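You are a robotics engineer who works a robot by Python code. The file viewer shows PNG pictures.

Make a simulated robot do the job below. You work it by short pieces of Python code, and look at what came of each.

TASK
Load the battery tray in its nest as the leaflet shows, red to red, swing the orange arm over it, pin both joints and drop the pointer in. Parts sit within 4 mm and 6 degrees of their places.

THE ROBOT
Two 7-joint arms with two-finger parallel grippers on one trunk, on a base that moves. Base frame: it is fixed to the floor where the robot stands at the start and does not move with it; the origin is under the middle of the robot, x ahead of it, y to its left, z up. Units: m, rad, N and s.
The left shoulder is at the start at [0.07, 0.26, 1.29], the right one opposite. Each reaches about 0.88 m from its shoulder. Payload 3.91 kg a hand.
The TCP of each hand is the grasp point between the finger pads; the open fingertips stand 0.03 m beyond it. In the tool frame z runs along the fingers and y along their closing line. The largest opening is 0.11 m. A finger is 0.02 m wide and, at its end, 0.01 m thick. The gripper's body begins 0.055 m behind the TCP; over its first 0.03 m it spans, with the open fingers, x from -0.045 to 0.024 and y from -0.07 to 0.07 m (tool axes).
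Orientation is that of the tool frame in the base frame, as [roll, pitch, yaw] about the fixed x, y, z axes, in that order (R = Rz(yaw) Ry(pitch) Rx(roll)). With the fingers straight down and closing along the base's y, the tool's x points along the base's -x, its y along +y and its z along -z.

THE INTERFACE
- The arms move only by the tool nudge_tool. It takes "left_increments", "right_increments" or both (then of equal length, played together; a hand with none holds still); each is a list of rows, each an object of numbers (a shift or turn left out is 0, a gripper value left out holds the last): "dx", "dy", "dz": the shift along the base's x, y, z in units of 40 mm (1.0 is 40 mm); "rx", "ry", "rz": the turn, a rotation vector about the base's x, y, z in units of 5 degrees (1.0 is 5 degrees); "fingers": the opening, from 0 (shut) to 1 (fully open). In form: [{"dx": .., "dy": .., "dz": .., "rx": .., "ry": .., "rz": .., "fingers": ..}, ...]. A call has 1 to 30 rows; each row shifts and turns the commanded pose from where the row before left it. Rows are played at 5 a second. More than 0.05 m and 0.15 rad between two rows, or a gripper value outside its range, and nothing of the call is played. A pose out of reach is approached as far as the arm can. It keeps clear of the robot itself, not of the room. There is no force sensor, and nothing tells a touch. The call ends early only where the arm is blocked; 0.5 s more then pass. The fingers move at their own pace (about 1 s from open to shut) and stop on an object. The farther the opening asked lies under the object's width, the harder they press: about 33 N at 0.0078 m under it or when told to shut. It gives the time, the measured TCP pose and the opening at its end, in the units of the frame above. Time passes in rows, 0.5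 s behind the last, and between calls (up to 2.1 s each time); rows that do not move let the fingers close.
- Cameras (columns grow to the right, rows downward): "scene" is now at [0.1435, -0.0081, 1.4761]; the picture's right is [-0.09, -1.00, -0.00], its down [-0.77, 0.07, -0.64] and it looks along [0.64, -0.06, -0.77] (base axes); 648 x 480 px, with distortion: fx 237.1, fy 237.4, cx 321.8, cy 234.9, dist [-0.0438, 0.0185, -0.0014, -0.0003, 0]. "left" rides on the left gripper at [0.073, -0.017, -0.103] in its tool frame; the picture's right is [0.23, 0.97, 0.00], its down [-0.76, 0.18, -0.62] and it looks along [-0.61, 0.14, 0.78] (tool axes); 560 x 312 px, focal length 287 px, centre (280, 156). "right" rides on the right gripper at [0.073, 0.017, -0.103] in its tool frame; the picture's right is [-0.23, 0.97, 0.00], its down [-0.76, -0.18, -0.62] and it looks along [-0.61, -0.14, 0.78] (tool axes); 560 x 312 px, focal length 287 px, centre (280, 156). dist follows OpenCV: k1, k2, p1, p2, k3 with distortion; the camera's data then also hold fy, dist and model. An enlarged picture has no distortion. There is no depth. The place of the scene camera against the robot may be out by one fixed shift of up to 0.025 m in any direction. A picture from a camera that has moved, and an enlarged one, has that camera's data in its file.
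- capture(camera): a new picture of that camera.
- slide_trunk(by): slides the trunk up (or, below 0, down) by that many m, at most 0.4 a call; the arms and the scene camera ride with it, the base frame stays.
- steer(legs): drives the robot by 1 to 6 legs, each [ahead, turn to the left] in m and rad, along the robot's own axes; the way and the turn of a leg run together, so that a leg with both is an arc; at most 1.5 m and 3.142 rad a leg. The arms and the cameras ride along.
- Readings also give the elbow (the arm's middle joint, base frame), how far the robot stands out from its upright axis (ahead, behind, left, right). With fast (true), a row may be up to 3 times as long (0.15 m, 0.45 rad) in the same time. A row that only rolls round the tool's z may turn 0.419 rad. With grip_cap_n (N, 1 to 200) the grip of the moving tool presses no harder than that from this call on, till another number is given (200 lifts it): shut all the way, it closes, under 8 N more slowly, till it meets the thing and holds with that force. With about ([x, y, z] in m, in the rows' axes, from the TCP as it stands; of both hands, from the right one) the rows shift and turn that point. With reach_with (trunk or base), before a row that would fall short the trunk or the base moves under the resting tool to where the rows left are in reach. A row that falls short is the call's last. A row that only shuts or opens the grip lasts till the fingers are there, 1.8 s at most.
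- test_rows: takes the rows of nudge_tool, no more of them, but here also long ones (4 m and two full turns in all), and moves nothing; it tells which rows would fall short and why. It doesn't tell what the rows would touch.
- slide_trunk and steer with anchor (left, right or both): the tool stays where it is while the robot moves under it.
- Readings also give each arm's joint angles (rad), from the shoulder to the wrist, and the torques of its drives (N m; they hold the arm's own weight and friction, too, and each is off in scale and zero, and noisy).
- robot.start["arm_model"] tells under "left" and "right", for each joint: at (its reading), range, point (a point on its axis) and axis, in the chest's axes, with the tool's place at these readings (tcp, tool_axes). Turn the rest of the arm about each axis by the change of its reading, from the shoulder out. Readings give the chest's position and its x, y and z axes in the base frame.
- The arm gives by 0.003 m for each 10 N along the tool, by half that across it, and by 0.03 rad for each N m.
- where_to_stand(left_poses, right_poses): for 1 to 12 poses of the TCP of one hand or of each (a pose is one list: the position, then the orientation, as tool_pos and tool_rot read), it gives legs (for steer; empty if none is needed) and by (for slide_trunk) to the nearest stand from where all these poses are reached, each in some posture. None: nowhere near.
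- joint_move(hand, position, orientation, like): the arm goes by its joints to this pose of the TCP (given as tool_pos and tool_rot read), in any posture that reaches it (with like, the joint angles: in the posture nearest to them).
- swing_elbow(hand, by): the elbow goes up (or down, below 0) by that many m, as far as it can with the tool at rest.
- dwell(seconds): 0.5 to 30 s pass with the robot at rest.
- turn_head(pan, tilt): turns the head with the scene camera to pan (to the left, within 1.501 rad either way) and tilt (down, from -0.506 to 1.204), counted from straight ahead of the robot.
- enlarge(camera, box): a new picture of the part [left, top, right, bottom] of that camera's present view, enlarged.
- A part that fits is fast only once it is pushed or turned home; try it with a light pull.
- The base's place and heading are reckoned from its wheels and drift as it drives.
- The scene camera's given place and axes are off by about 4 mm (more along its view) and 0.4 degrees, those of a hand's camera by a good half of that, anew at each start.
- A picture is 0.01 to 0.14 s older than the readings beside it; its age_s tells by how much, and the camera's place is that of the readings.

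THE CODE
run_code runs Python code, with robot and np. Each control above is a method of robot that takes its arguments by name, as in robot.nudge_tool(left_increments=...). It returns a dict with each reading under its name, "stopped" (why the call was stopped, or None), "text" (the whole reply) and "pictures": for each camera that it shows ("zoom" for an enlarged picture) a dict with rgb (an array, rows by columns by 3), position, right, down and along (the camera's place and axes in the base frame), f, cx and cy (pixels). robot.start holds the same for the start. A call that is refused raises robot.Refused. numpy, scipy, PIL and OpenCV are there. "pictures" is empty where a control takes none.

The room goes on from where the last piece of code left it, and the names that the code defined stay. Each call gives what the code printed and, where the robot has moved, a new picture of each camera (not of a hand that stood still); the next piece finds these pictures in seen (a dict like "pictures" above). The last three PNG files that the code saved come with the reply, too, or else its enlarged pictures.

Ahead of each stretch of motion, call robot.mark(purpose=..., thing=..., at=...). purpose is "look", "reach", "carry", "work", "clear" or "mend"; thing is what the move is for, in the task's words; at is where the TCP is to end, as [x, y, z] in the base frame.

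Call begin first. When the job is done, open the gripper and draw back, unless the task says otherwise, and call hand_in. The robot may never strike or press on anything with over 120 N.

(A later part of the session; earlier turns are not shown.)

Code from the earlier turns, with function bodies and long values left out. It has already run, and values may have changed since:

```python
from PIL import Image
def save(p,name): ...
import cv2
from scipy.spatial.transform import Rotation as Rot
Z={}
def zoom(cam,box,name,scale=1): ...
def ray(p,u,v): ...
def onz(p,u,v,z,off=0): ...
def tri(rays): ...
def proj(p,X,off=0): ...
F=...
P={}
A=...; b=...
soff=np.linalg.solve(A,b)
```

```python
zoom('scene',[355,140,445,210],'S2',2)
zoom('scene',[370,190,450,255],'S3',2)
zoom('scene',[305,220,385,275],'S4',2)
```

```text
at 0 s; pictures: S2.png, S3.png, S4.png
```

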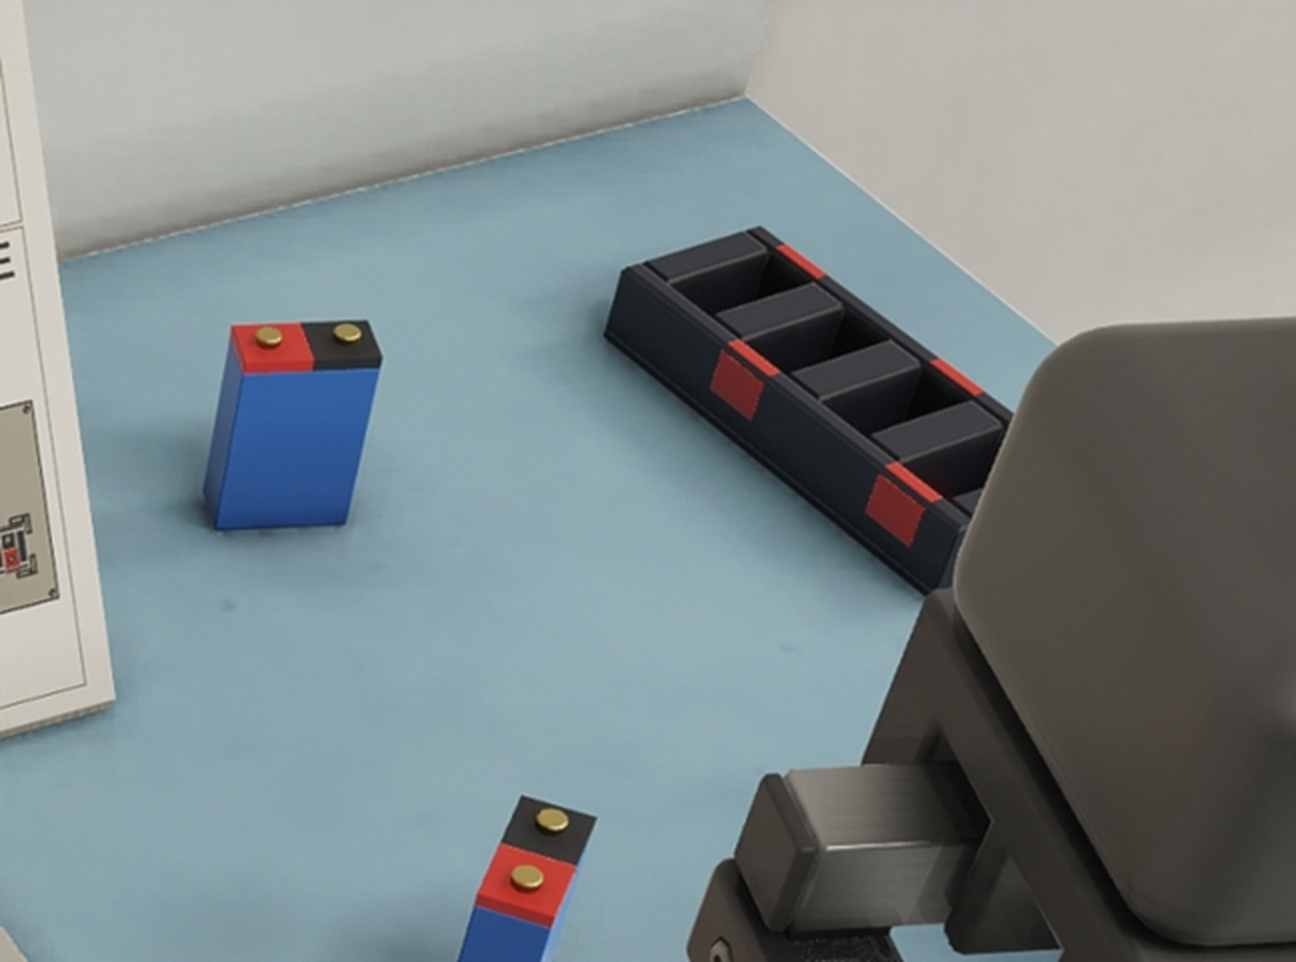

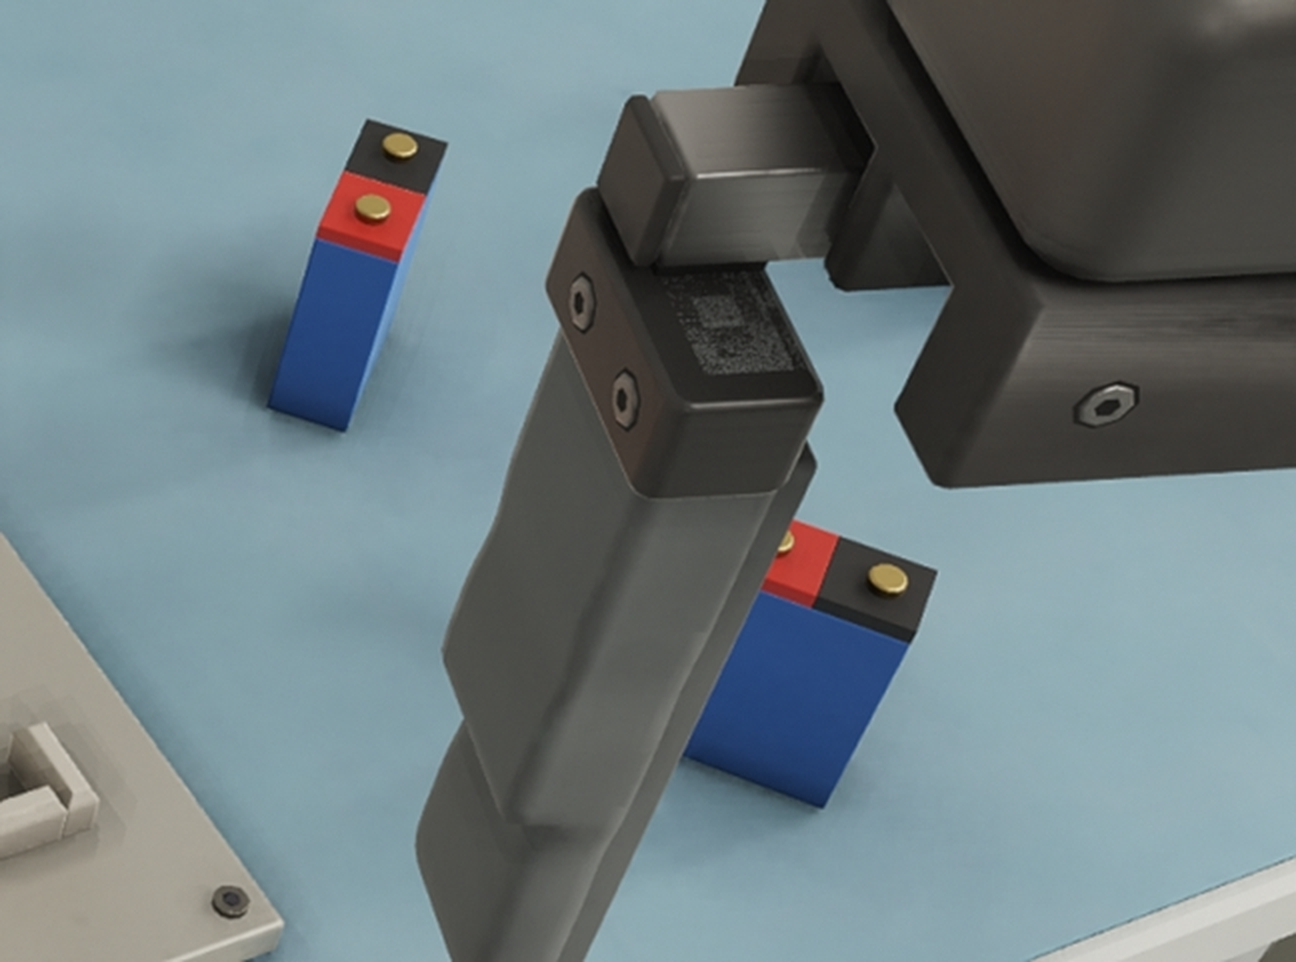

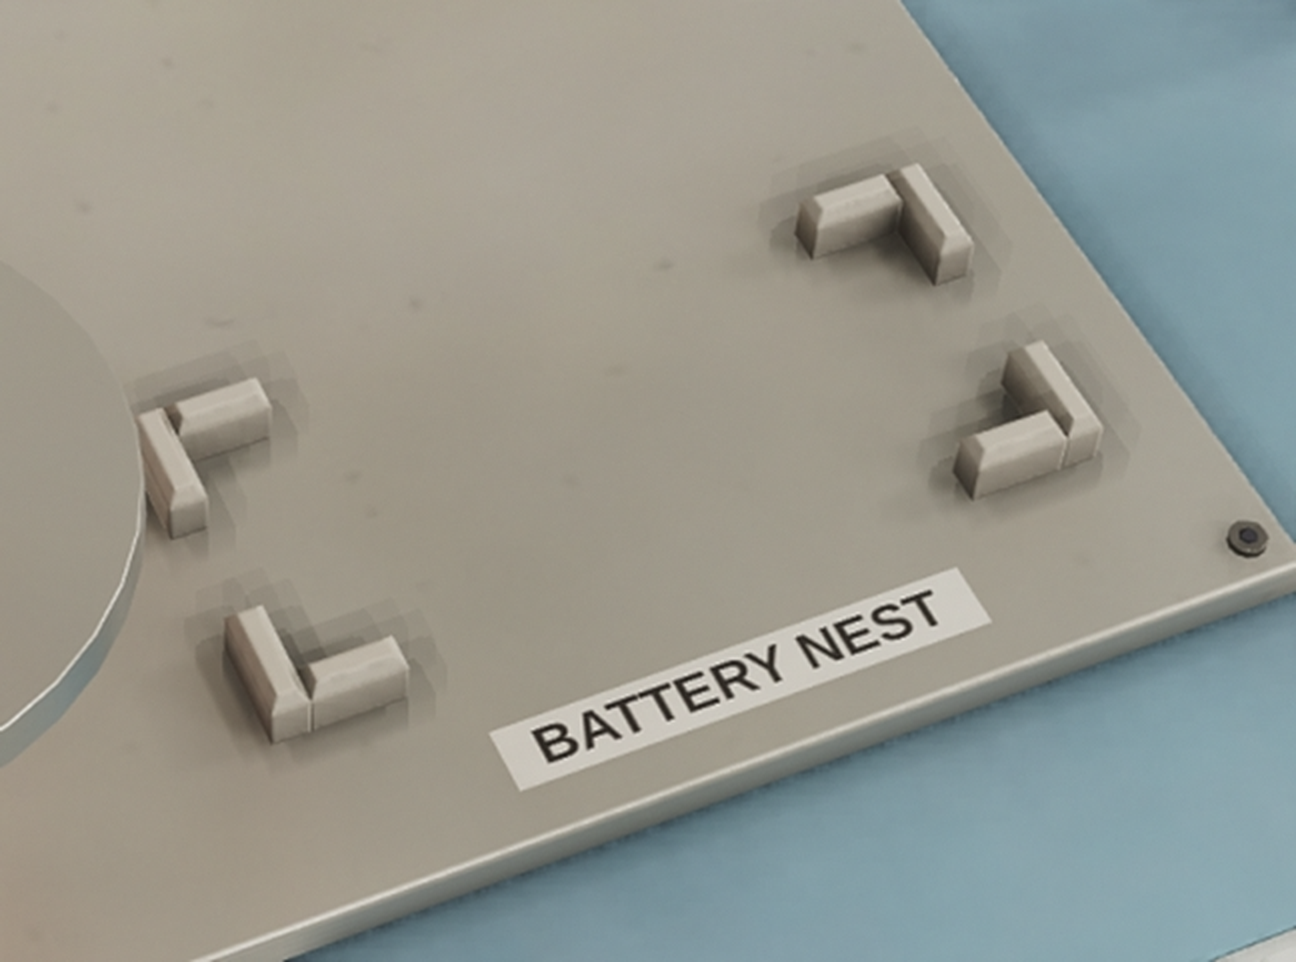

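```python
from scipy.optimize import least_squares
# bundle adjustment: mount errors per camera (in camera axes), points
OBS={k:list(v) for k,v in F.items()}
OBS['FR'].append(('S4',1247,537)); OBS['FR'].append(('S3',231,900))
OBS['lTL'].append(('S4',489,733));OBS['lBL'].append(('S4',520,791));OBS['lTR'].append(('S4',958,568));OBS['lBR'].append(('S4',991,621))
OBS['bAk']=[('L1',15,569),('R2',233,409),('S3',887,578)]
OBS['ph']=[('L2',805,457),('S1',124,402)]
OBS['ss1']=[('L3',421,125),('S1',66,953)]
OBS['ss2']=[('L3',394,451),('S1',27,682)]
CE={'scene':np.zeros(6),'left':np.zeros(6),'right':np.zeros(6)}
def corr(p,e=None):
    if e is None: e=CE[p['cam']]
    R=np.array([p['right'],p['down'],p['along']]).T
    U,_,Vt=np.linalg.svd(R); R=U@Vt
    q=dict(p); q['position']=p['position']+R@e[:3]; R2=R@Rot.from_rotvec(e[3:]).as_matrix()
    q['right'],q['down'],q['along']=R2.T; return q
def C(n): return corr(Z[n])
EXTRA=[]
def ba(verbose=True,keys=None):
    keys=keys or [k for k in OBS if len(set(tuple(np.round(Z[o[0]]['position'],3)) for o in OBS[k]))>1]
    X0=[tri([ray(C(n),u,v) for n,u,v in OBS[k]])[0] for k in keys]
    cams=['scene','left','right']
    sig={'scene':np.array([.012]*3+[.006]*3),'left':np.array([.0018,.0018,.0025]+[.0035]*3),'right':np.array([.0018,.0018,.0025]+[.0035]*3)}
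    def res(x):
        E={c:x[6*i:6*i+6] for i,c in enumerate(cams)}; r=[E[c]/sig[c] for c in cams]
        cc={}; PP={}
        for j,k in enumerate(keys):
            X=x[18+3*j:21+3*j]; PP[k]=X
            for n,u,v in OBS[k]:
                if n not in cc: cc[n]=corr(Z[n],E[Z[n]['cam']])
                p=cc[n]; dist=np.linalg.norm(X-p['position'])
                s=np.hypot(1.2,p['f']*0.0004/dist)
                r.append((proj(p,X)-[u,v])/s)
        for f in EXTRA: r.append(np.atleast_1d(f(PP)))
        return np.concatenate(r)
    s=least_squares(res,np.concatenate([CE[c] for c in cams]+X0),x_scale=0.001)
    for i,c in enumerate(cams): CE[c]=s.x[6*i:6*i+6]
    for j,k in enumerate(keys): P[k]=s.x[18+3*j:21+3*j]
    cov=np.linalg.inv(s.jac.T@s.jac); sd=np.sqrt(np.diag(cov))
    if verbose:
        print('rms',np.sqrt(np.mean(s.fun**2)))
        for i,c in enumerate(cams): print(c,CE[c],sd[6*i:6*i+6])
        for j,k in enumerate(keys): print(k,P[k],sd[18+3*j:21+3*j],[round(float(np.linalg.norm(proj(C(n),P[k])-[u,v])),1) for n,u,v in OBS[k]])
EXTRA.append(lambda PP:np.array([PP['FR'][2]-PP['FL'][2],PP['lTL'][2]-PP['lBR'][2],PP['lBL'][2]-PP['lTR'][2],PP['lTL'][2]-PP['lBL'][2],PP['ss1'][2]-PP['ss2'][2]])/0.0003)
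ba()
```

```text
rms 9.101365589421892
scene [ 0.0354  0.0033  0.1522  0.0499 -0.0358 -0.041 ] [0.0014 0.0014 0.002  0.0045 0.0039 0.004 ]
left [-0.0958 -0.0216 -0.0482  0.0553 -0.0225  0.0446] [0.0014 0.0013 0.0018 0.0032 0.0032 0.0029]
right [ 0.1007 -0.0147 -0.0129 -0.0354  0.0354 -0.0179] [0.0014 0.0013 0.0018 0.003  0.0033 0.003 ]
FR [ 0.3254 -0.0928  1.2402] [0.002  0.0015 0.0026] [54.1, 33.7, 19.2, 45.7, 40.2]
FL [ 0.3006 -0.0208  1.2401] [0.0017 0.0015 0.0026] [22.5, 10.0, 10.6]
dh [ 0.3038 -0.0308  1.268 ] [0.0017 0.0014 0.0022] [31.1, 7.9, 19.6]
fh [ 0.31   -0.0292  1.274 ] [0.0018 0.0014 0.0021] [20.0, 3.1, 18.5]
t1 [ 0.308  -0.0375  1.2788] [0.0018 0.0014 0.002 ] [19.9, 6.1, 24.5]
t2 [ 0.3115 -0.0398  1.2786] [0.0018 0.0014 0.002 ] [10.4, 8.7, 20.4]
t3 [ 0.3115 -0.0361  1.2793] [0.0018 0.0014 0.002 ] [11.7, 8.4, 21.4]
lTL [ 0.3192 -0.0628  1.2387] [0.0019 0.0013 0.0026] [27.8, 13.8, 9.2, 23.9]
lBL [ 0.3166 -0.0636  1.2387] [0.0019 0.0013 0.0026] [30.0, 15.8, 10.1, 23.3]
lTR [ 0.3254 -0.0818  1.2388] [0.002  0.0014 0.0026] [43.0, 24.6, 19.4, 45.1]
lBR [ 0.3228 -0.0826  1.2388] [0.002  0.0014 0.0026] [43.9, 26.2, 20.3, 45.9]
bAk [ 0.3897 -0.151   1.2027] [0.0035 0.0027 0.0036] [69.6, 45.5, 109.8]
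ph [ 0.3145 -0.0106  1.271 ] [0.003  0.002  0.0036] [31.7, 24.0]
ss1 [0.2954 0.0038 1.2239] [0.0017 0.002  0.0035] [3.8, 3.5]
ss2 [0.3212 0.0123 1.224 ] [0.0022 0.0022 0.0035] [21.6, 17.8]
at 0 s; pictures: none, as the robot has not moved
```

```python
OBS['bAk']=[('R2',233,409),('S3',887,578)]
OBS['bBr']=[('L1',31,537),('S3',372,208)]
OBS['bBk']=[('L1',15,569),('S3',400,145)]
for c in CE: CE[c]=np.zeros(6)
ba()
```

```text
rms 0.4048426075285066
scene [ 0.0081  0.0035 -0.001   0.008   0.0001 -0.0058] [0.0021 0.0021 0.0031 0.0032 0.0031 0.0027]
left [ 0.      0.0004 -0.0006  0.0041  0.002   0.0042] [0.0017 0.0014 0.002  0.0028 0.0027 0.0025]
right [ 0.0001 -0.0003  0.0006 -0.0021 -0.0004 -0.0009] [0.0018 0.0014 0.0019 0.0027 0.0032 0.0024]
FR [ 0.5695 -0.2463  0.8676] [0.0045 0.0031 0.0063] [0.3, 0.4, 1.1, 1.3, 0.9]
FL [0.4512 0.1195 0.8676] [0.0031 0.0027 0.0063] [0.3, 0.5, 0.5]
dh [0.4656 0.0662 1.0109] [0.0029 0.002  0.0042] [0.7, 0.5, 1.3]
fh [0.5007 0.0754 1.0352] [0.0033 0.0021 0.004 ] [0.8, 0.5, 1.4]
t1 [0.4848 0.0312 1.0661] [0.003  0.0017 0.0035] [1.5, 0.5, 1.8]
t2 [0.5015 0.0192 1.0656] [0.0031 0.0017 0.0035] [0.2, 0.4, 0.7]
t3 [0.5043 0.0386 1.0658] [0.0032 0.0018 0.0035] [0.7, 1.1, 1.3]
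lTL [ 0.5368 -0.0923  0.8666] [0.0039 0.0018 0.0062] [1.9, 0.9, 2.0, 0.9]
lBL [ 0.5234 -0.0963  0.8665] [0.0038 0.0018 0.0062] [1.2, 0.6, 0.6, 0.5]
lTR [ 0.5676 -0.1882  0.8666] [0.0043 0.0025 0.0062] [0.7, 0.8, 0.5, 0.3]
lBR [ 0.5544 -0.1922  0.8666] [0.0042 0.0025 0.0062] [0.9, 0.5, 0.7, 0.8]
bAk [ 0.606  -0.3886  0.9191] [0.0078 0.0064 0.009 ] [0.6, 0.6]
ph [0.5049 0.1646 1.0456] [0.0094 0.005  0.0114] [0.2, 0.2]
ss1 [0.3967 0.2193 0.8639] [0.0029 0.0041 0.0079] [0.4, 0.4]
ss2 [0.5127 0.2565 0.8639] [0.0046 0.0048 0.0079] [0.5, 0.5]
bBr [ 0.727  -0.3088  0.9217] [0.0067 0.0041 0.0061] [0.0, 0.0]
bBk [ 0.7483 -0.3216  0.9218] [0.007  0.0043 0.0061] [0.2, 0.2]
at 0 s; pictures: none, as the robot has not moved
```

```python
zp=0.867; zt=0.857
def oz(n,u,v,z): return onz(C(n),u,v,z)
def height(n,top,bot,z0):
    b=oz(n,*bot,z0); o,d=ray(C(n),*top); 
    t=((b[:2]-o[:2])@d[:2])/(d[:2]@d[:2]); X=o+t*d; return b,X[2]-z0,np.linalg.norm(X[:2]-b[:2])
print('plate corner',height('S3',(281,920),(277,948),zt))
print('B',height('S3',(318,228),(268,407),zt),height('S3',(402,251),(345,431),zt))
print('A',height('S3',(916,631),(822,808),zt))
print('C',height('S2',(244,363),(216,528),zt),height('S2',(381,358),(345,524),zt))
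print('tray',height('S2',(622,272),(604,335),zt),height('S2',(958,530),(930,596),zt))
for nm,n,pts in [('B','S3',[(318,228),(402,251),(448,142),(367,120)]),('C','S2',[(244,363),(381,358),(369,321),(232,325)]),('A','R2',[(220,390),(306,409),(298,437),(213,416)])]:
    Q=np.array([oz(n,u,v,0.9185) for u,v in pts]); print(nm,Q.mean(0),[round(np.linalg.norm(Q[i]-Q[(i+1)%4]),4) for i in range(4)],np.degrees(np.arctan2(*(Q[1]-Q[0])[1::-1])))
print('D',oz('R2',170,540,zt),oz('R2',209,549,zt))
for u,v in [(622,270),(762,226),(958,530)]: print('tray top',oz('S2',u,v,zt+0.026))
th=np.arctan2(*(P['FL']-P['FR'])[1::-1])-np.pi/2; print(np.degrees(th))
ex=np.array([np.cos(th),np.sin(th),0]);ey=np.array([-np.sin(th),np.cos(th),0])
def loc(X): return np.array([(X-P['FR'])@ex,(X-P['FR'])@ey,X[2]])
for nm,u,v in [('FLo',275,742),('FL2',408,698),('FR1',975,498),('FRo',1098,456),('BR1',936,283),('BR2',967,274),('BRi',898,230),('BR3',811,258),('BL1',173,539),('BL2',205,529),('BL3',270,437)]:
    X=oz('S4',u,v,zp);print(nm,X,loc(X))
print(height('S4',(945,237),(936,283),zp))
```

```text
plate corner (array([ 0.5634, -0.2573,  0.857 ]), np.float64(0.009680917364306096), np.float64(0.001179639372683672))
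B (array([ 0.726 , -0.2973,  0.857 ]), np.float64(0.05991076714944965), np.float64(0.0005910961164259897)) (array([ 0.7163, -0.3142,  0.857 ]), np.float64(0.06042706137482523), np.float64(0.00016162055790119718))
A (array([ 0.5917, -0.39  ,  0.857 ]), np.float64(0.06107643602770696), np.float64(0.00011531460194821853))
C (array([ 0.9643, -0.2894,  0.857 ]), np.float64(0.060114423144729145), np.float64(0.0008750413193807574)) (array([ 0.9632, -0.3308,  0.857 ]), np.float64(0.06056249915772638), np.float64(0.00036633491186177744))
tray (array([ 1.0605, -0.4435,  0.857 ]), np.float64(0.024013015444837138), np.float64(4.7690450479511115e-05)) (array([ 0.9129, -0.5036,  0.857 ]), np.float64(0.024877816517458684), np.float64(0.0004274958452220003))
B [ 0.7383 -0.3156  0.9185] [np.float64(0.0198), np.float64(0.0427), np.float64(0.0197), np.float64(0.0429)] -117.88472181725473
C [ 0.9723 -0.3094  0.9185] [np.float64(0.042), np.float64(0.0198), np.float64(0.0425), np.float64(0.0203)] -90.78012190386787
A [ 0.6115 -0.3775  0.9185] [np.float64(0.0409), np.float64(0.0193), np.float64(0.0416), np.float64(0.0176)] 59.47124245581832
D [ 0.7512 -0.4928  0.857 ] [ 0.7643 -0.4731  0.857 ]
tray top [ 1.0586 -0.4425  0.883 ]
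tray top [ 1.0812 -0.4977  0.883 ]
tray top [ 0.9112 -0.503   0.883 ]
17.92397789632796
FLo [ 0.5376 -0.0516  0.867 ] [0.0295 0.1951 0.867 ]
FL2 [ 0.5455 -0.0776  0.867 ] [0.029  0.1679 0.867 ]
FR1 [ 0.5839 -0.1948  0.867 ] [0.0295 0.0445 0.867 ]
FRo [ 0.5923 -0.2215  0.867 ] [0.0293 0.0166 0.867 ]
BR1 [ 0.6396 -0.1979  0.867 ] [0.0816 0.0244 0.867 ]
BR2 [ 0.6416 -0.2049  0.867 ] [0.0813 0.0172 0.867 ]
BRi [ 0.6547 -0.1928  0.867 ] [0.0975 0.0247 0.867 ]
BR3 [ 0.6485 -0.1732  0.867 ] [0.0976 0.0452 0.867 ]
BL1 [ 0.5864 -0.0355  0.867 ] [0.0809 0.1953 0.867 ]
BL2 [ 0.5884 -0.042   0.867 ] [0.0808 0.1886 0.867 ]
BL3 [ 0.6102 -0.0566  0.867 ] [0.0971 0.168  0.867 ]
(array([ 0.6396, -0.1979,  0.867 ]), np.float64(0.014575483232227238), np.float64(0.00014181170041508147))
at 0 s; pictures: none, as the robot has not moved
```

```python
s0=dict(robot.start['pictures']['scene']); s0['cam']='scene'; Z['S0']=s0
def T(X): return np.array([X@ex,X@ey,X[2]])
for nm,u,v,z in [('tableFL',177,357,zt),('tableFR?',470,243,zt),('tableBR',412,148,zt),('legL',263,386,0),('legR',416,316,0),('fence',580,362,0),('wallcorner',152,315,0),('wall L',143,450,0),('base front',320,391,0.25),('base l',260,440,0.25),('base r',378,430,0.25),('leafBR',360,191,zt),('leafBL',250,221,zt),('wallR',640,150,0)]:
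    X=oz('S0',u,v,z);print(nm,X,T(X))
for u,v in [(748,96),(62,260),(1055,345),(115,705)]: print(T(oz('S2',u,v,zt)))
print(T(oz('S1',445,960,zt)),T(oz('S1',1296,632,zt)))
def rpy(R): return Rot.from_matrix(R).as_euler('xyz')
def Rdown(psi_deg): return Rot.from_euler('z',psi_deg,degrees=True).as_matrix()@np.diag([-1.,1,-1])
thd=np.degrees(th)
def pose(X,psi): return list(map(float,X))+list(map(float,rpy(Rdown(psi))))
rp=[pose([0.996,-0.5,0.892],thd-175),pose([0.6,-0.124,0.902],thd+90),pose([0.972,-0.309,0.92],thd-199),pose([0.61,-0.378,0.92],thd-229)]
lp=[pose([0.45,0.25,1.0],thd+180),pose([0.65,0.05,1.06],thd+180)]
print(robot.where_to_stand(left_poses=lp,right_poses=rp)['text'])
zoom('scene',[0,240,324,480],'S5',1);zoom('scene',[324,240,648,480],'S6',1)
```

```text
tableFL [0.3039 0.3182 0.857 ] [0.387  0.2092 0.857 ]
tableFR? [ 0.585  -0.5569  0.857 ] [ 0.3852 -0.7099  0.857 ]
tableBR [ 1.1948 -0.5605  0.857 ] [ 0.9643 -0.901   0.857 ]
legL [0.3522 0.2769 0.    ] [0.4204 0.155  0.    ]
legR [ 0.6598 -0.6681  0.    ] [ 0.4221 -0.8387  0.    ]
fence [ 0.3149 -1.5188  0.    ] [-0.1678 -1.542   0.    ]
wallcorner [0.7968 1.0189 0.    ] [1.0716 0.7242 0.    ]
wall L [0.137  0.8158 0.    ] [0.3814 0.734  0.    ]
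base front [ 0.2775 -0.0239  0.25  ] [ 0.2567 -0.1082  0.25  ]
base l [0.1303 0.2259 0.25  ] [0.1935 0.1748 0.25  ]
base r [ 0.1224 -0.2477  0.25  ] [ 0.0403 -0.2734  0.25  ]
leafBR [ 0.881  -0.2348  0.857 ] [ 0.7659 -0.4945  0.857 ]
leafBL [0.7462 0.1913 0.857 ] [ 0.7689 -0.0476  0.857 ]
wallR [ 2.4017 -4.0411  0.    ] [ 1.0415 -4.5841  0.    ]
[ 0.9838 -0.8878  0.857 ]
[ 0.9831 -0.5999  0.857 ]
[ 0.8095 -0.8865  0.857 ]
[ 0.7637 -0.5001  0.857 ]
[ 0.3923 -0.0406  0.857 ] [ 0.3906 -0.412   0.857 ]
legs: [[0.0, -0.38], [0.4039, 0.0], [0.0, 0.904]]
by: 0.1
at 0 s; pictures: scene, S5.png, S6.png
```

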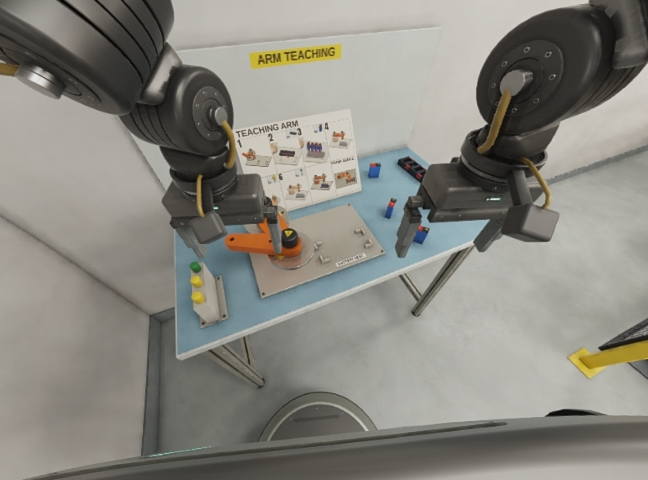

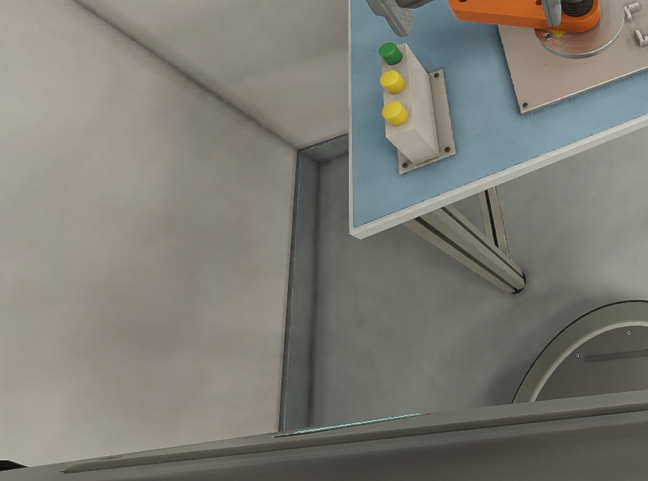

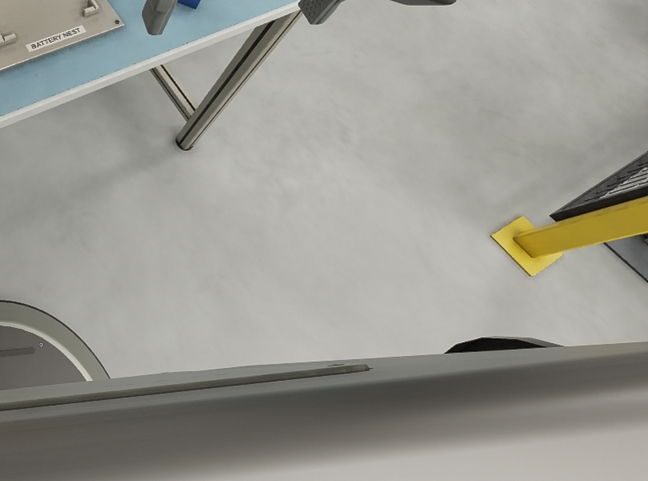

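```python
AM=robot.start['arm_model']
def fk(h,q,full=False):
    m=AM[h]; R=np.eye(3); t=np.zeros(3); pts=[];axs=[]
    for i in range(7):
        p=np.array(m['point'][i]);a=np.array(m['axis'][i]);a=a/np.linalg.norm(a)
        pts.append(R@p+t);axs.append(R@a)
        Ri=Rot.from_rotvec(a*(q[i]-m['at'][i])).as_matrix()
        t=t+R@(p-Ri@p);R=R@Ri
    X=R@np.array(m['tcp'])+t; Rt=R@np.array(m['tool_axes']).T
    return (X,Rt,np.array(pts),np.array(axs)) if full else (X,Rt)
def ik(h,X,R,q0,it=200,center=0.05):
    rg=np.array(AM[h]['range']);q=np.array(q0,float);mid=rg.mean(1);w=(rg[:,1]-rg[:,0])/2
    for k in range(it):
        x,Rt,pts,axs=fk(h,q,True)
        e=np.r_[X-x,0.3*Rot.from_matrix(R@Rt.T).as_rotvec()]
        J=np.vstack([np.cross(axs,x-pts).T,0.3*axs.T])
        Ji=J.T@np.linalg.inv(J@J.T+1e-4*np.eye(6))
        g=-((q-mid)/w)**5*center*(k<it-20)
        dq=Ji@e+(np.eye(7)-Ji@J)@g
        dq*=min(1,0.3/(np.abs(dq).max()+1e-9))
        q=np.clip(q+dq,rg[:,0],rg[:,1])
    return q,np.linalg.norm(e),np.minimum(q-rg[:,0],rg[:,1]-q).min(),pts[3]
tasksR=[('tray',(0.793,-0.782,0.892),-175.6),('nest',(0.533,-0.303,0.902),-270),('A',(0.465,-0.547,0.92),-229),('B',(0.605,-0.528,0.92),-316),('B2',(0.605,-0.528,0.92),-136),('C',(0.829,-0.594,0.92),-199),('nest-90',(0.533,-0.303,0.92),-90),('s1',(0.533,-0.248,0.99),-270)]
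tasksL=[('pin',(0.48,0.09,0.99),180),('pin',(0.48,0.09,0.99),90),('pin',(0.48,0.09,0.99),270),('fore',(0.53,-0.03,1.05),90),('fore',(0.53,-0.03,1.05),270),('foreEnd',(0.56,-0.29,1.05),210),('sh',(0.63,-0.13,1.04),100),('sh',(0.63,-0.13,1.04),280)]
for st in [(0.12,-0.36,0,1.29),(0.12,-0.36,0,1.39)]:
    print(st)
    for h,ts in (('right',tasksR),('left',tasksL)):
        for nm,X,psi in ts:
            Xc=Rot.from_euler('z',-st[2],degrees=True).apply(np.array(X)-[st[0],st[1],st[3]])
            q0=np.array([1.0,0.5,-0.8,1.5,0,0,0]) 
            q,e,mg,el=ik(h,Xc,Rdown(psi-st[2]),q0)
            print(h,nm,psi,q.round(2),round(e,4),round(mg,2),el.round(2))
```

```text
(0.12, -0.36, 0, 1.29)
right tray -175.6 [ 1.44  0.29 -2.46  0.41 -0.94  0.75 -1.21] 0.0 0.1 [ 0.43 -0.35 -0.07]
right nest -270 [ 1.51 -0.19 -1.95  1.57 -1.2  -0.06  1.76] 0.0 0.21 [ 0.43 -0.16 -0.04]
right A -229 [ 1.57  0.41 -2.07  2.32 -1.19 -0.34  1.13] 0.0 0.19 [ 0.43 -0.39 -0.01]
right B -316 [ 1.56  0.39 -1.95  1.8  -1.2  -0.09  2.19] 0.0 0.27 [ 0.43 -0.38 -0.02]
right B2 -136 [ 1.58  0.38 -1.98  1.8  -1.17 -0.08 -0.94] 0.0 0.3 [ 0.43 -0.38 -0.01]
right C -199 [ 1.48 -0.04 -2.57  0.38 -0.85  0.9  -0.41] 0.0394 0.0 [ 0.44 -0.23 -0.06]
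right nest-90 -90 [ 1.57 -0.2  -1.96  1.61 -1.18 -0.02 -1.34] 0.0 0.21 [ 0.44 -0.16 -0.01]
right s1 -270 [ 1.73 -0.33 -1.91  1.52 -1.19  0.17  1.85] 0.0 0.08 [ 0.42 -0.11  0.05]
left pin 180 [ 1.74  1.29 -1.93  2.21 -1.39 -0.08 -0.67] 0.0 0.08 [0.2  0.62 0.01]
left pin 90 [ 1.76  1.29 -1.95  2.21 -1.38 -0.08 -2.24] 0.0 0.08 [0.2  0.62 0.01]
left pin 270 [ 1.74  1.29 -1.93  2.21 -1.39 -0.08  0.9 ] 0.0 0.08 [0.2  0.62 0.01]
left fore 90 [ 1.98  0.89 -2.05  2.27 -1.29  0.09 -1.81] 0.0 0.18 [0.31 0.54 0.09]
left fore 270 [ 1.97  0.89 -2.05  2.27 -1.29  0.09  1.33] 0.0 0.18 [0.31 0.54 0.09]
left foreEnd 210 [ 1.92  0.15 -1.96  1.99 -1.13  0.18  0.77] 0.0 0.34 [0.43 0.29 0.12]
left sh 100 [ 1.89  0.52 -2.04  1.87 -1.2   0.17 -1.65] 0.0 0.27 [0.4  0.42 0.09]
left sh 280 [ 1.88  0.52 -2.03  1.87 -1.21  0.17  1.49] 0.0 0.26 [0.4  0.43 0.09]
(0.12, -0.36, 0, 1.39)
right tray -175.6 [ 1.19  0.23 -2.57  0.12 -0.12  1.06 -0.47] 0.1552 0.0 [ 0.41 -0.34 -0.15]
right nest -270 [ 1.2  -0.18 -1.89  1.3  -1.24 -0.28  1.49] 0.0 0.22 [ 0.41 -0.16 -0.14]
right A -229 [ 1.25  0.46 -2.    2.07 -1.19 -0.52  0.86] 0.0 0.28 [ 0.4  -0.4  -0.12]
right B -316 [ 1.28  0.38 -1.85  1.57 -1.18 -0.27  1.98] 0.0 0.28 [ 0.41 -0.37 -0.11]
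right B2 -136 [ 1.3   0.37 -1.89  1.57 -1.15 -0.25 -1.15] 0.0 0.31 [ 0.42 -0.37 -0.11]
right C -199 [ 1.28 -0.04 -2.57  0.15 -0.12  1.11  0.24] 0.201 0.0 [ 0.43 -0.24 -0.13]
right nest-90 -90 [ 1.27 -0.19 -1.94  1.36 -1.21 -0.22 -1.58] 0.0 0.21 [ 0.42 -0.16 -0.12]
right s1 -270 [ 1.44 -0.33 -1.92  1.33 -1.24 -0.05  1.68] 0.0 0.07 [ 0.41 -0.11 -0.06]
left pin 180 [ 1.25  1.25 -1.7   2.04 -1.22 -0.28 -0.82] 0.0 0.24 [ 0.21  0.61 -0.05]
left pin 90 [ 1.31  1.24 -1.78  2.04 -1.19 -0.28 -2.39] 0.0 0.27 [ 0.21  0.61 -0.05]
left pin 270 [ 1.24  1.25 -1.68  2.04 -1.23 -0.28  0.75] 0.0 0.24 [ 0.21  0.61 -0.05]
left fore 90 [ 1.64  0.88 -1.99  2.16 -1.24 -0.16 -1.91] 0.0 0.23 [0.33 0.53 0.01]
left fore 270 [ 1.64  0.89 -1.98  2.16 -1.24 -0.16  1.23] 0.0 0.22 [0.33 0.54 0.01]
left foreEnd 210 [ 1.66  0.14 -1.99  1.89 -1.15 -0.04  0.68] 0.0 0.31 [0.45 0.28 0.02]
left sh 100 [ 1.63  0.52 -1.99  1.76 -1.18 -0.02 -1.74] 0.0 0.29 [0.41 0.42 0.01]
left sh 280 [ 1.62  0.52 -1.98  1.76 -1.19 -0.03  1.4 ] 0.0 0.28 [0.41 0.42 0.  ]
at 0 s; pictures: none, as the robot has not moved
```

```python
import itertools,time
tR=[('tray',(0.793,-0.782,0.892),-175.6),('A',(0.465,-0.547,0.92),-229),('Aup',(0.465,-0.547,1.0),-229),('C',(0.829,-0.594,0.92),-199),('s1',(0.533,-0.248,0.93),-270),('s1up',(0.533,-0.248,1.0),-270)]
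tL=[('pin',(0.45,0.09,0.99),180),('pinup',(0.45,0.09,1.12),180),('fore',(0.53,-0.03,1.1),180),('foreEnd',(0.54,-0.30,1.15),200),('sh',(0.63,-0.13,1.04),280)]
t0=time.time()
for st in [(0.2,-0.33,0),(0.2,-0.36,0),(0.18,-0.33,10),(0.18,-0.38,10),(0.16,-0.38,15),(0.16,-0.42,20)]:
  for z in (1.25,1.29,1.36):
    out=[]
    for h,ts in (('right',tR),('left',tL)):
        for nm,X,psi in ts:
            Xc=Rot.from_euler('z',-st[2],degrees=True).apply(np.array(X)-[st[0],st[1],z])
            q,e,mg,el=ik(h,Xc,Rdown(psi-st[2]),np.array([1.5,0.4,-2,1.5,-1.2,0,0]),it=60)
            out.append(f"{nm}:{mg:.2f}"+(f"(q4 {q[3]:.2f})" if nm in('tray','C') else '')+('!' if e>1e-3 else ''))
    print(st,z,' '.join(out))
print(time.time()-t0)
```

```text
(0.2, -0.33, 0) 1.25 tray:0.30(q4 1.13) A:0.00! Aup:0.00! C:0.25(q4 1.16) s1:0.10 s1up:0.12 pin:0.00! pinup:0.00! fore:0.00! foreEnd:0.30 sh:0.22
(0.2, -0.33, 0) 1.29 tray:0.35(q4 1.06) A:0.00! Aup:0.00! C:0.28(q4 1.09) s1:0.10 s1up:0.11 pin:0.00! pinup:0.00! fore:0.00! foreEnd:0.27 sh:0.23
(0.2, -0.33, 0) 1.36 tray:0.45(q4 0.86) A:0.12 Aup:0.00! C:0.35(q4 0.90) s1:0.11 s1up:0.10 pin:0.04 pinup:0.00! fore:0.00! foreEnd:0.26 sh:0.23
(0.2, -0.36, 0) 1.25 tray:0.30(q4 1.20) A:0.00! Aup:0.00! C:0.25(q4 1.15) s1:0.03 s1up:0.05 pin:0.00! pinup:0.00! fore:0.00! foreEnd:0.23 sh:0.20
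(0.2, -0.36, 0) 1.29 tray:0.35(q4 1.12) A:0.00! Aup:0.00! C:0.28(q4 1.08) s1:0.03 s1up:0.04 pin:0.00! pinup:0.00! fore:0.00! foreEnd:0.20 sh:0.21
(0.2, -0.36, 0) 1.36 tray:0.45(q4 0.94) A:0.14 Aup:0.00! C:0.34(q4 0.90) s1:0.04 s1up:0.03 pin:0.11 pinup:0.00! fore:0.00! foreEnd:0.19 sh:0.22
(0.18, -0.33, 10) 1.25 tray:0.28(q4 1.23) A:0.00! Aup:0.00! C:0.25(q4 1.31) s1:0.25 s1up:0.28 pin:0.03 pinup:0.01 fore:0.16 foreEnd:0.33 sh:0.25
(0.18, -0.33, 10) 1.29 tray:0.35(q4 1.17) A:0.00! Aup:0.00! C:0.29(q4 1.24) s1:0.24 s1up:0.26 pin:0.08 pinup:0.00! fore:0.15 foreEnd:0.32 sh:0.25
(0.18, -0.33, 10) 1.36 tray:0.48(q4 1.00) A:0.06 Aup:0.00! C:0.36(q4 1.09) s1:0.22 s1up:0.24 pin:0.20 pinup:0.01 fore:0.18 foreEnd:0.28 sh:0.25
(0.18, -0.38, 10) 1.25 tray:0.28(q4 1.34) A:0.00! Aup:0.00! C:0.25(q4 1.30) s1:0.17 s1up:0.19 pin:0.06 pinup:0.00 fore:0.17 foreEnd:0.32 sh:0.23
(0.18, -0.38, 10) 1.29 tray:0.35(q4 1.27) A:0.00! Aup:0.00! C:0.28(q4 1.24) s1:0.17 s1up:0.18 pin:0.12 pinup:0.00 fore:0.19 foreEnd:0.33 sh:0.23
(0.18, -0.38, 10) 1.36 tray:0.47(q4 1.11) A:0.09 Aup:0.00! C:0.35(q4 1.08) s1:0.18 s1up:0.17 pin:0.24 pinup:0.03 fore:0.21 foreEnd:0.32 sh:0.24
(0.16, -0.38, 15) 1.25 tray:0.27(q4 1.32) A:0.00! Aup:0.00! C:0.24(q4 1.31) s1:0.24 s1up:0.26 pin:0.14 pinup:0.04 fore:0.21 foreEnd:0.32 sh:0.24
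(0.16, -0.38, 15) 1.29 tray:0.35(q4 1.26) A:0.00! Aup:0.00! C:0.28(q4 1.25) s1:0.23 s1up:0.25 pin:0.18 pinup:0.07 fore:0.22 foreEnd:0.32 sh:0.24
(0.16, -0.38, 15) 1.36 tray:0.48(q4 1.10) A:0.08 Aup:0.00! C:0.36(q4 1.10) s1:0.21 s1up:0.23 pin:0.26 pinup:0.12 fore:0.24 foreEnd:0.32 sh:0.24
(0.16, -0.42, 20) 1.25 tray:0.26(q4 1.47) A:0.00! Aup:0.00! C:0.24(q4 1.41) s1:0.23 s1up:0.25 pin:0.16 pinup:0.07 fore:0.21 foreEnd:0.32 sh:0.23
(0.16, -0.42, 20) 1.29 tray:0.34(q4 1.41) A:0.00! Aup:0.00! C:0.28(q4 1.35) s1:0.22 s1up:0.24 pin:0.20 pinup:0.09 fore:0.22 foreEnd:0.32 sh:0.23
(0.16, -0.42, 20) 1.36 tray:0.49(q4 1.26) A:0.07 Aup:0.00! C:0.36(q4 1.21) s1:0.20 s1up:0.22 pin:0.28 pinup:0.14 fore:0.25 foreEnd:0.32 sh:0.24
11.839080095291138
at 0 s; pictures: none, as the robot has not moved
```

```python
for st in [(0.14,-0.36,10),(0.15,-0.33,10),(0.13,-0.36,15),(0.16,-0.34,6),(0.15,-0.30,10)]:
  for z in (1.33,1.37):
    out=[]
    for h,ts in (('right',tR),('left',tL)):
        for nm,X,psi in ts:
            Xc=Rot.from_euler('z',-st[2],degrees=True).apply(np.array(X)-[st[0],st[1],z])
            q,e,mg,el=ik(h,Xc,Rdown(psi-st[2]),np.array([1.5,0.4,-2,1.5,-1.2,0,0]),it=60)
            out.append(f"{nm}:{mg:.2f}"+(f"(q4 {q[3]:.2f})" if nm in('tray','C') else '')+('!' if e>1e-3 else ''))
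    print(st,z,' '.join(out))
```

```text
(0.14, -0.36, 10) 1.33 tray:0.42(q4 0.88) A:0.08 Aup:0.00! C:0.32(q4 0.86) s1:0.22 s1up:0.24 pin:0.21 pinup:0.07 fore:0.22 foreEnd:0.32 sh:0.24
(0.14, -0.36, 10) 1.37 tray:0.48(q4 0.73) A:0.20 Aup:0.00! C:0.37(q4 0.72) s1:0.21 s1up:0.22 pin:0.27 pinup:0.10 fore:0.23 foreEnd:0.31 sh:0.24
(0.15, -0.33, 10) 1.33 tray:0.42(q4 0.87) A:0.04 Aup:0.00! C:0.33(q4 0.95) s1:0.23 s1up:0.25 pin:0.21 pinup:0.10 fore:0.24 foreEnd:0.30 sh:0.24
(0.15, -0.33, 10) 1.37 tray:0.49(q4 0.73) A:0.16 Aup:0.00! C:0.37(q4 0.82) s1:0.22 s1up:0.24 pin:0.26 pinup:0.12 fore:0.25 foreEnd:0.28 sh:0.24
(0.13, -0.36, 15) 1.33 tray:0.43(q4 0.94) A:0.05 Aup:0.00! C:0.33(q4 0.96) s1:0.23 s1up:0.24 pin:0.24 pinup:0.13 fore:0.25 foreEnd:0.27 sh:0.23
(0.13, -0.36, 15) 1.37 tray:0.50(q4 0.81) A:0.17 Aup:0.00! C:0.38(q4 0.84) s1:0.22 s1up:0.23 pin:0.29 pinup:0.16 fore:0.26 foreEnd:0.26 sh:0.24
(0.16, -0.34, 6) 1.33 tray:0.41(q4 0.86) A:0.07 Aup:0.00! C:0.32(q4 0.88) s1:0.22 s1up:0.21 pin:0.17 pinup:0.02 fore:0.17 foreEnd:0.32 sh:0.24
(0.16, -0.34, 6) 1.37 tray:0.48(q4 0.71) A:0.19 Aup:0.00! C:0.36(q4 0.75) s1:0.21 s1up:0.21 pin:0.25 pinup:0.05 fore:0.20 foreEnd:0.32 sh:0.24
(0.15, -0.3, 10) 1.33 tray:0.43(q4 0.77) A:0.03 Aup:0.00! C:0.33(q4 0.93) s1:0.24 s1up:0.25 pin:0.19 pinup:0.05 fore:0.26 foreEnd:0.22 sh:0.24
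(0.15, -0.3, 10) 1.37 tray:0.51(q4 0.60) A:0.16 Aup:0.00! C:0.38(q4 0.81) s1:0.23 s1up:0.24 pin:0.26 pinup:0.07 fore:0.26 foreEnd:0.20 sh:0.24
at 0 s; pictures: none, as the robot has not moved
```

```python
goal=0.145*ex-0.36*ey; d=goal[:2]-np.array([0.0011,0.001]); a1=np.arctan2(d[1],d[0]); L=np.linalg.norm(d); hd=th+np.radians(10)
print(goal,a1,L,hd-a1)
robot.mark(purpose='reach',thing='battery tray',at=[0.996,-0.5,0.892])
r=robot.slide_trunk(by=0.07)
r=robot.steer(legs=[[0,float(a1)],[float(L),0],[0,float(hd-a1)]]); print(r['text'])
r=robot.turn_head(pan=-0.25,tilt=0.95); print(r['text'])
```

```text
[ 0.2488 -0.2979  0.    ] -0.8788915843174357 0.38816975284115346 1.3662569388624783
time_s: 9.3
left_tool_pos: [0.5197, -0.0237, 1.266]
left_tool_rot: [-3.139, 0.0, -2.635]
left_grip_width: 0.11
left_joint angles: [2.215, 0.283, -1.709, 2.232, -1.208, 0.511, -2.71]
left_joint torques: [20.66, -1.1, 6.99, -5.4, 0.19, -0.12, 0.23]
left_elbow: [0.3991, 0.1819, 1.5787]
right_tool_pos: [0.6249, -0.3096, 1.301]
right_tool_rot: [3.14, 0.002, -2.635]
right_grip_width: 0.1098
right_joint angles: [2.26, 0.623, -1.51, 2.503, -1.351, 0.696, -2.733]
right_joint torques: [13.81, -2.49, 5.32, -4.63, 0.07, 0.04, -0.04]
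right_elbow: [0.737, -0.5353, 1.5647]
trunk travel left (down, up): [-0.87, 0.07]
robot x, y, heading: [0.2357, -0.2886, 0.509]
stands out: [0.447, 0.284, 0.407, 0.521]
chest position: [0.2384, -0.2891, 1.36]
chest axes: [[0.8746, 0.4848, -0.0002], [-0.4848, 0.8746, -0.0005], [-0.0001, 0.0006, 1.0]]
head pan, tilt: [-0.086, 0.876]
time_s: 10.4
left_tool_pos: [0.5201, -0.0242, 1.266]
left_tool_rot: [-3.141, 0.0, -2.635]
left_grip_width: 0.11
left_joint angles: [2.215, 0.283, -1.709, 2.232, -1.208, 0.511, -2.71]
left_joint torques: [21.42, -0.48, 6.84, -5.08, 0.18, -0.05, 0.21]
left_elbow: [0.3991, 0.1819, 1.5787]
right_tool_pos: [0.6251, -0.3101, 1.3009]
right_tool_rot: [3.14, 0.002, -2.635]
right_grip_width: 0.1098
right_joint angles: [2.26, 0.623, -1.51, 2.503, -1.351, 0.696, -2.733]
right_joint torques: [13.35, -3.4, 5.21, -4.9, 0.04, -0.04, -0.05]
right_elbow: [0.737, -0.5353, 1.5647]
trunk travel left (down, up): [-0.87, 0.07]
robot x, y, heading: [0.2357, -0.2886, 0.509]
stands out: [0.447, 0.284, 0.406, 0.521]
chest position: [0.2386, -0.2896, 1.36]
chest axes: [[0.8747, 0.4847, -0.0002], [-0.4847, 0.8747, 0.0], [0.0001, 0.0001, 1.0]]
head pan, tilt: [-0.25, 0.951]
at 10 s; pictures: scene, right, left
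```

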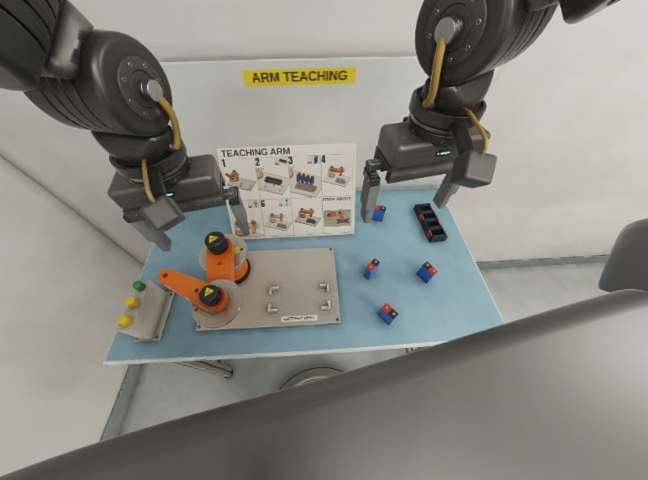

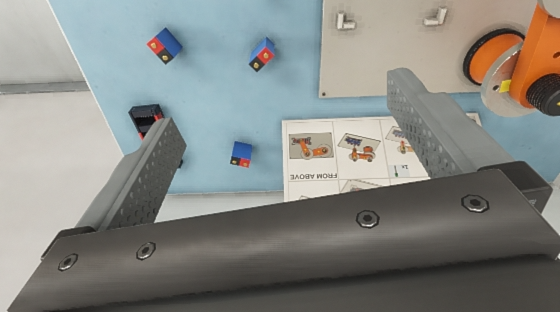

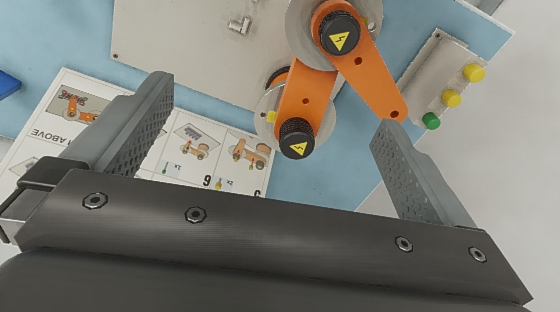

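```python
for n in list(Z):
    Z[n]['epoch']=0
    if Z[n]['cam']=='scene': Z[n]['cam']='scene0'
CE['scene0']=CE['scene'].copy()
zoom('scene',[355,190,470,275],'S10',2)
zoom('scene',[345,250,450,330],'S11',2)
zoom('scene',[245,245,355,330],'S12',2)
```

```text
at 10 s; pictures: S10.png, S11.png, S12.png
```

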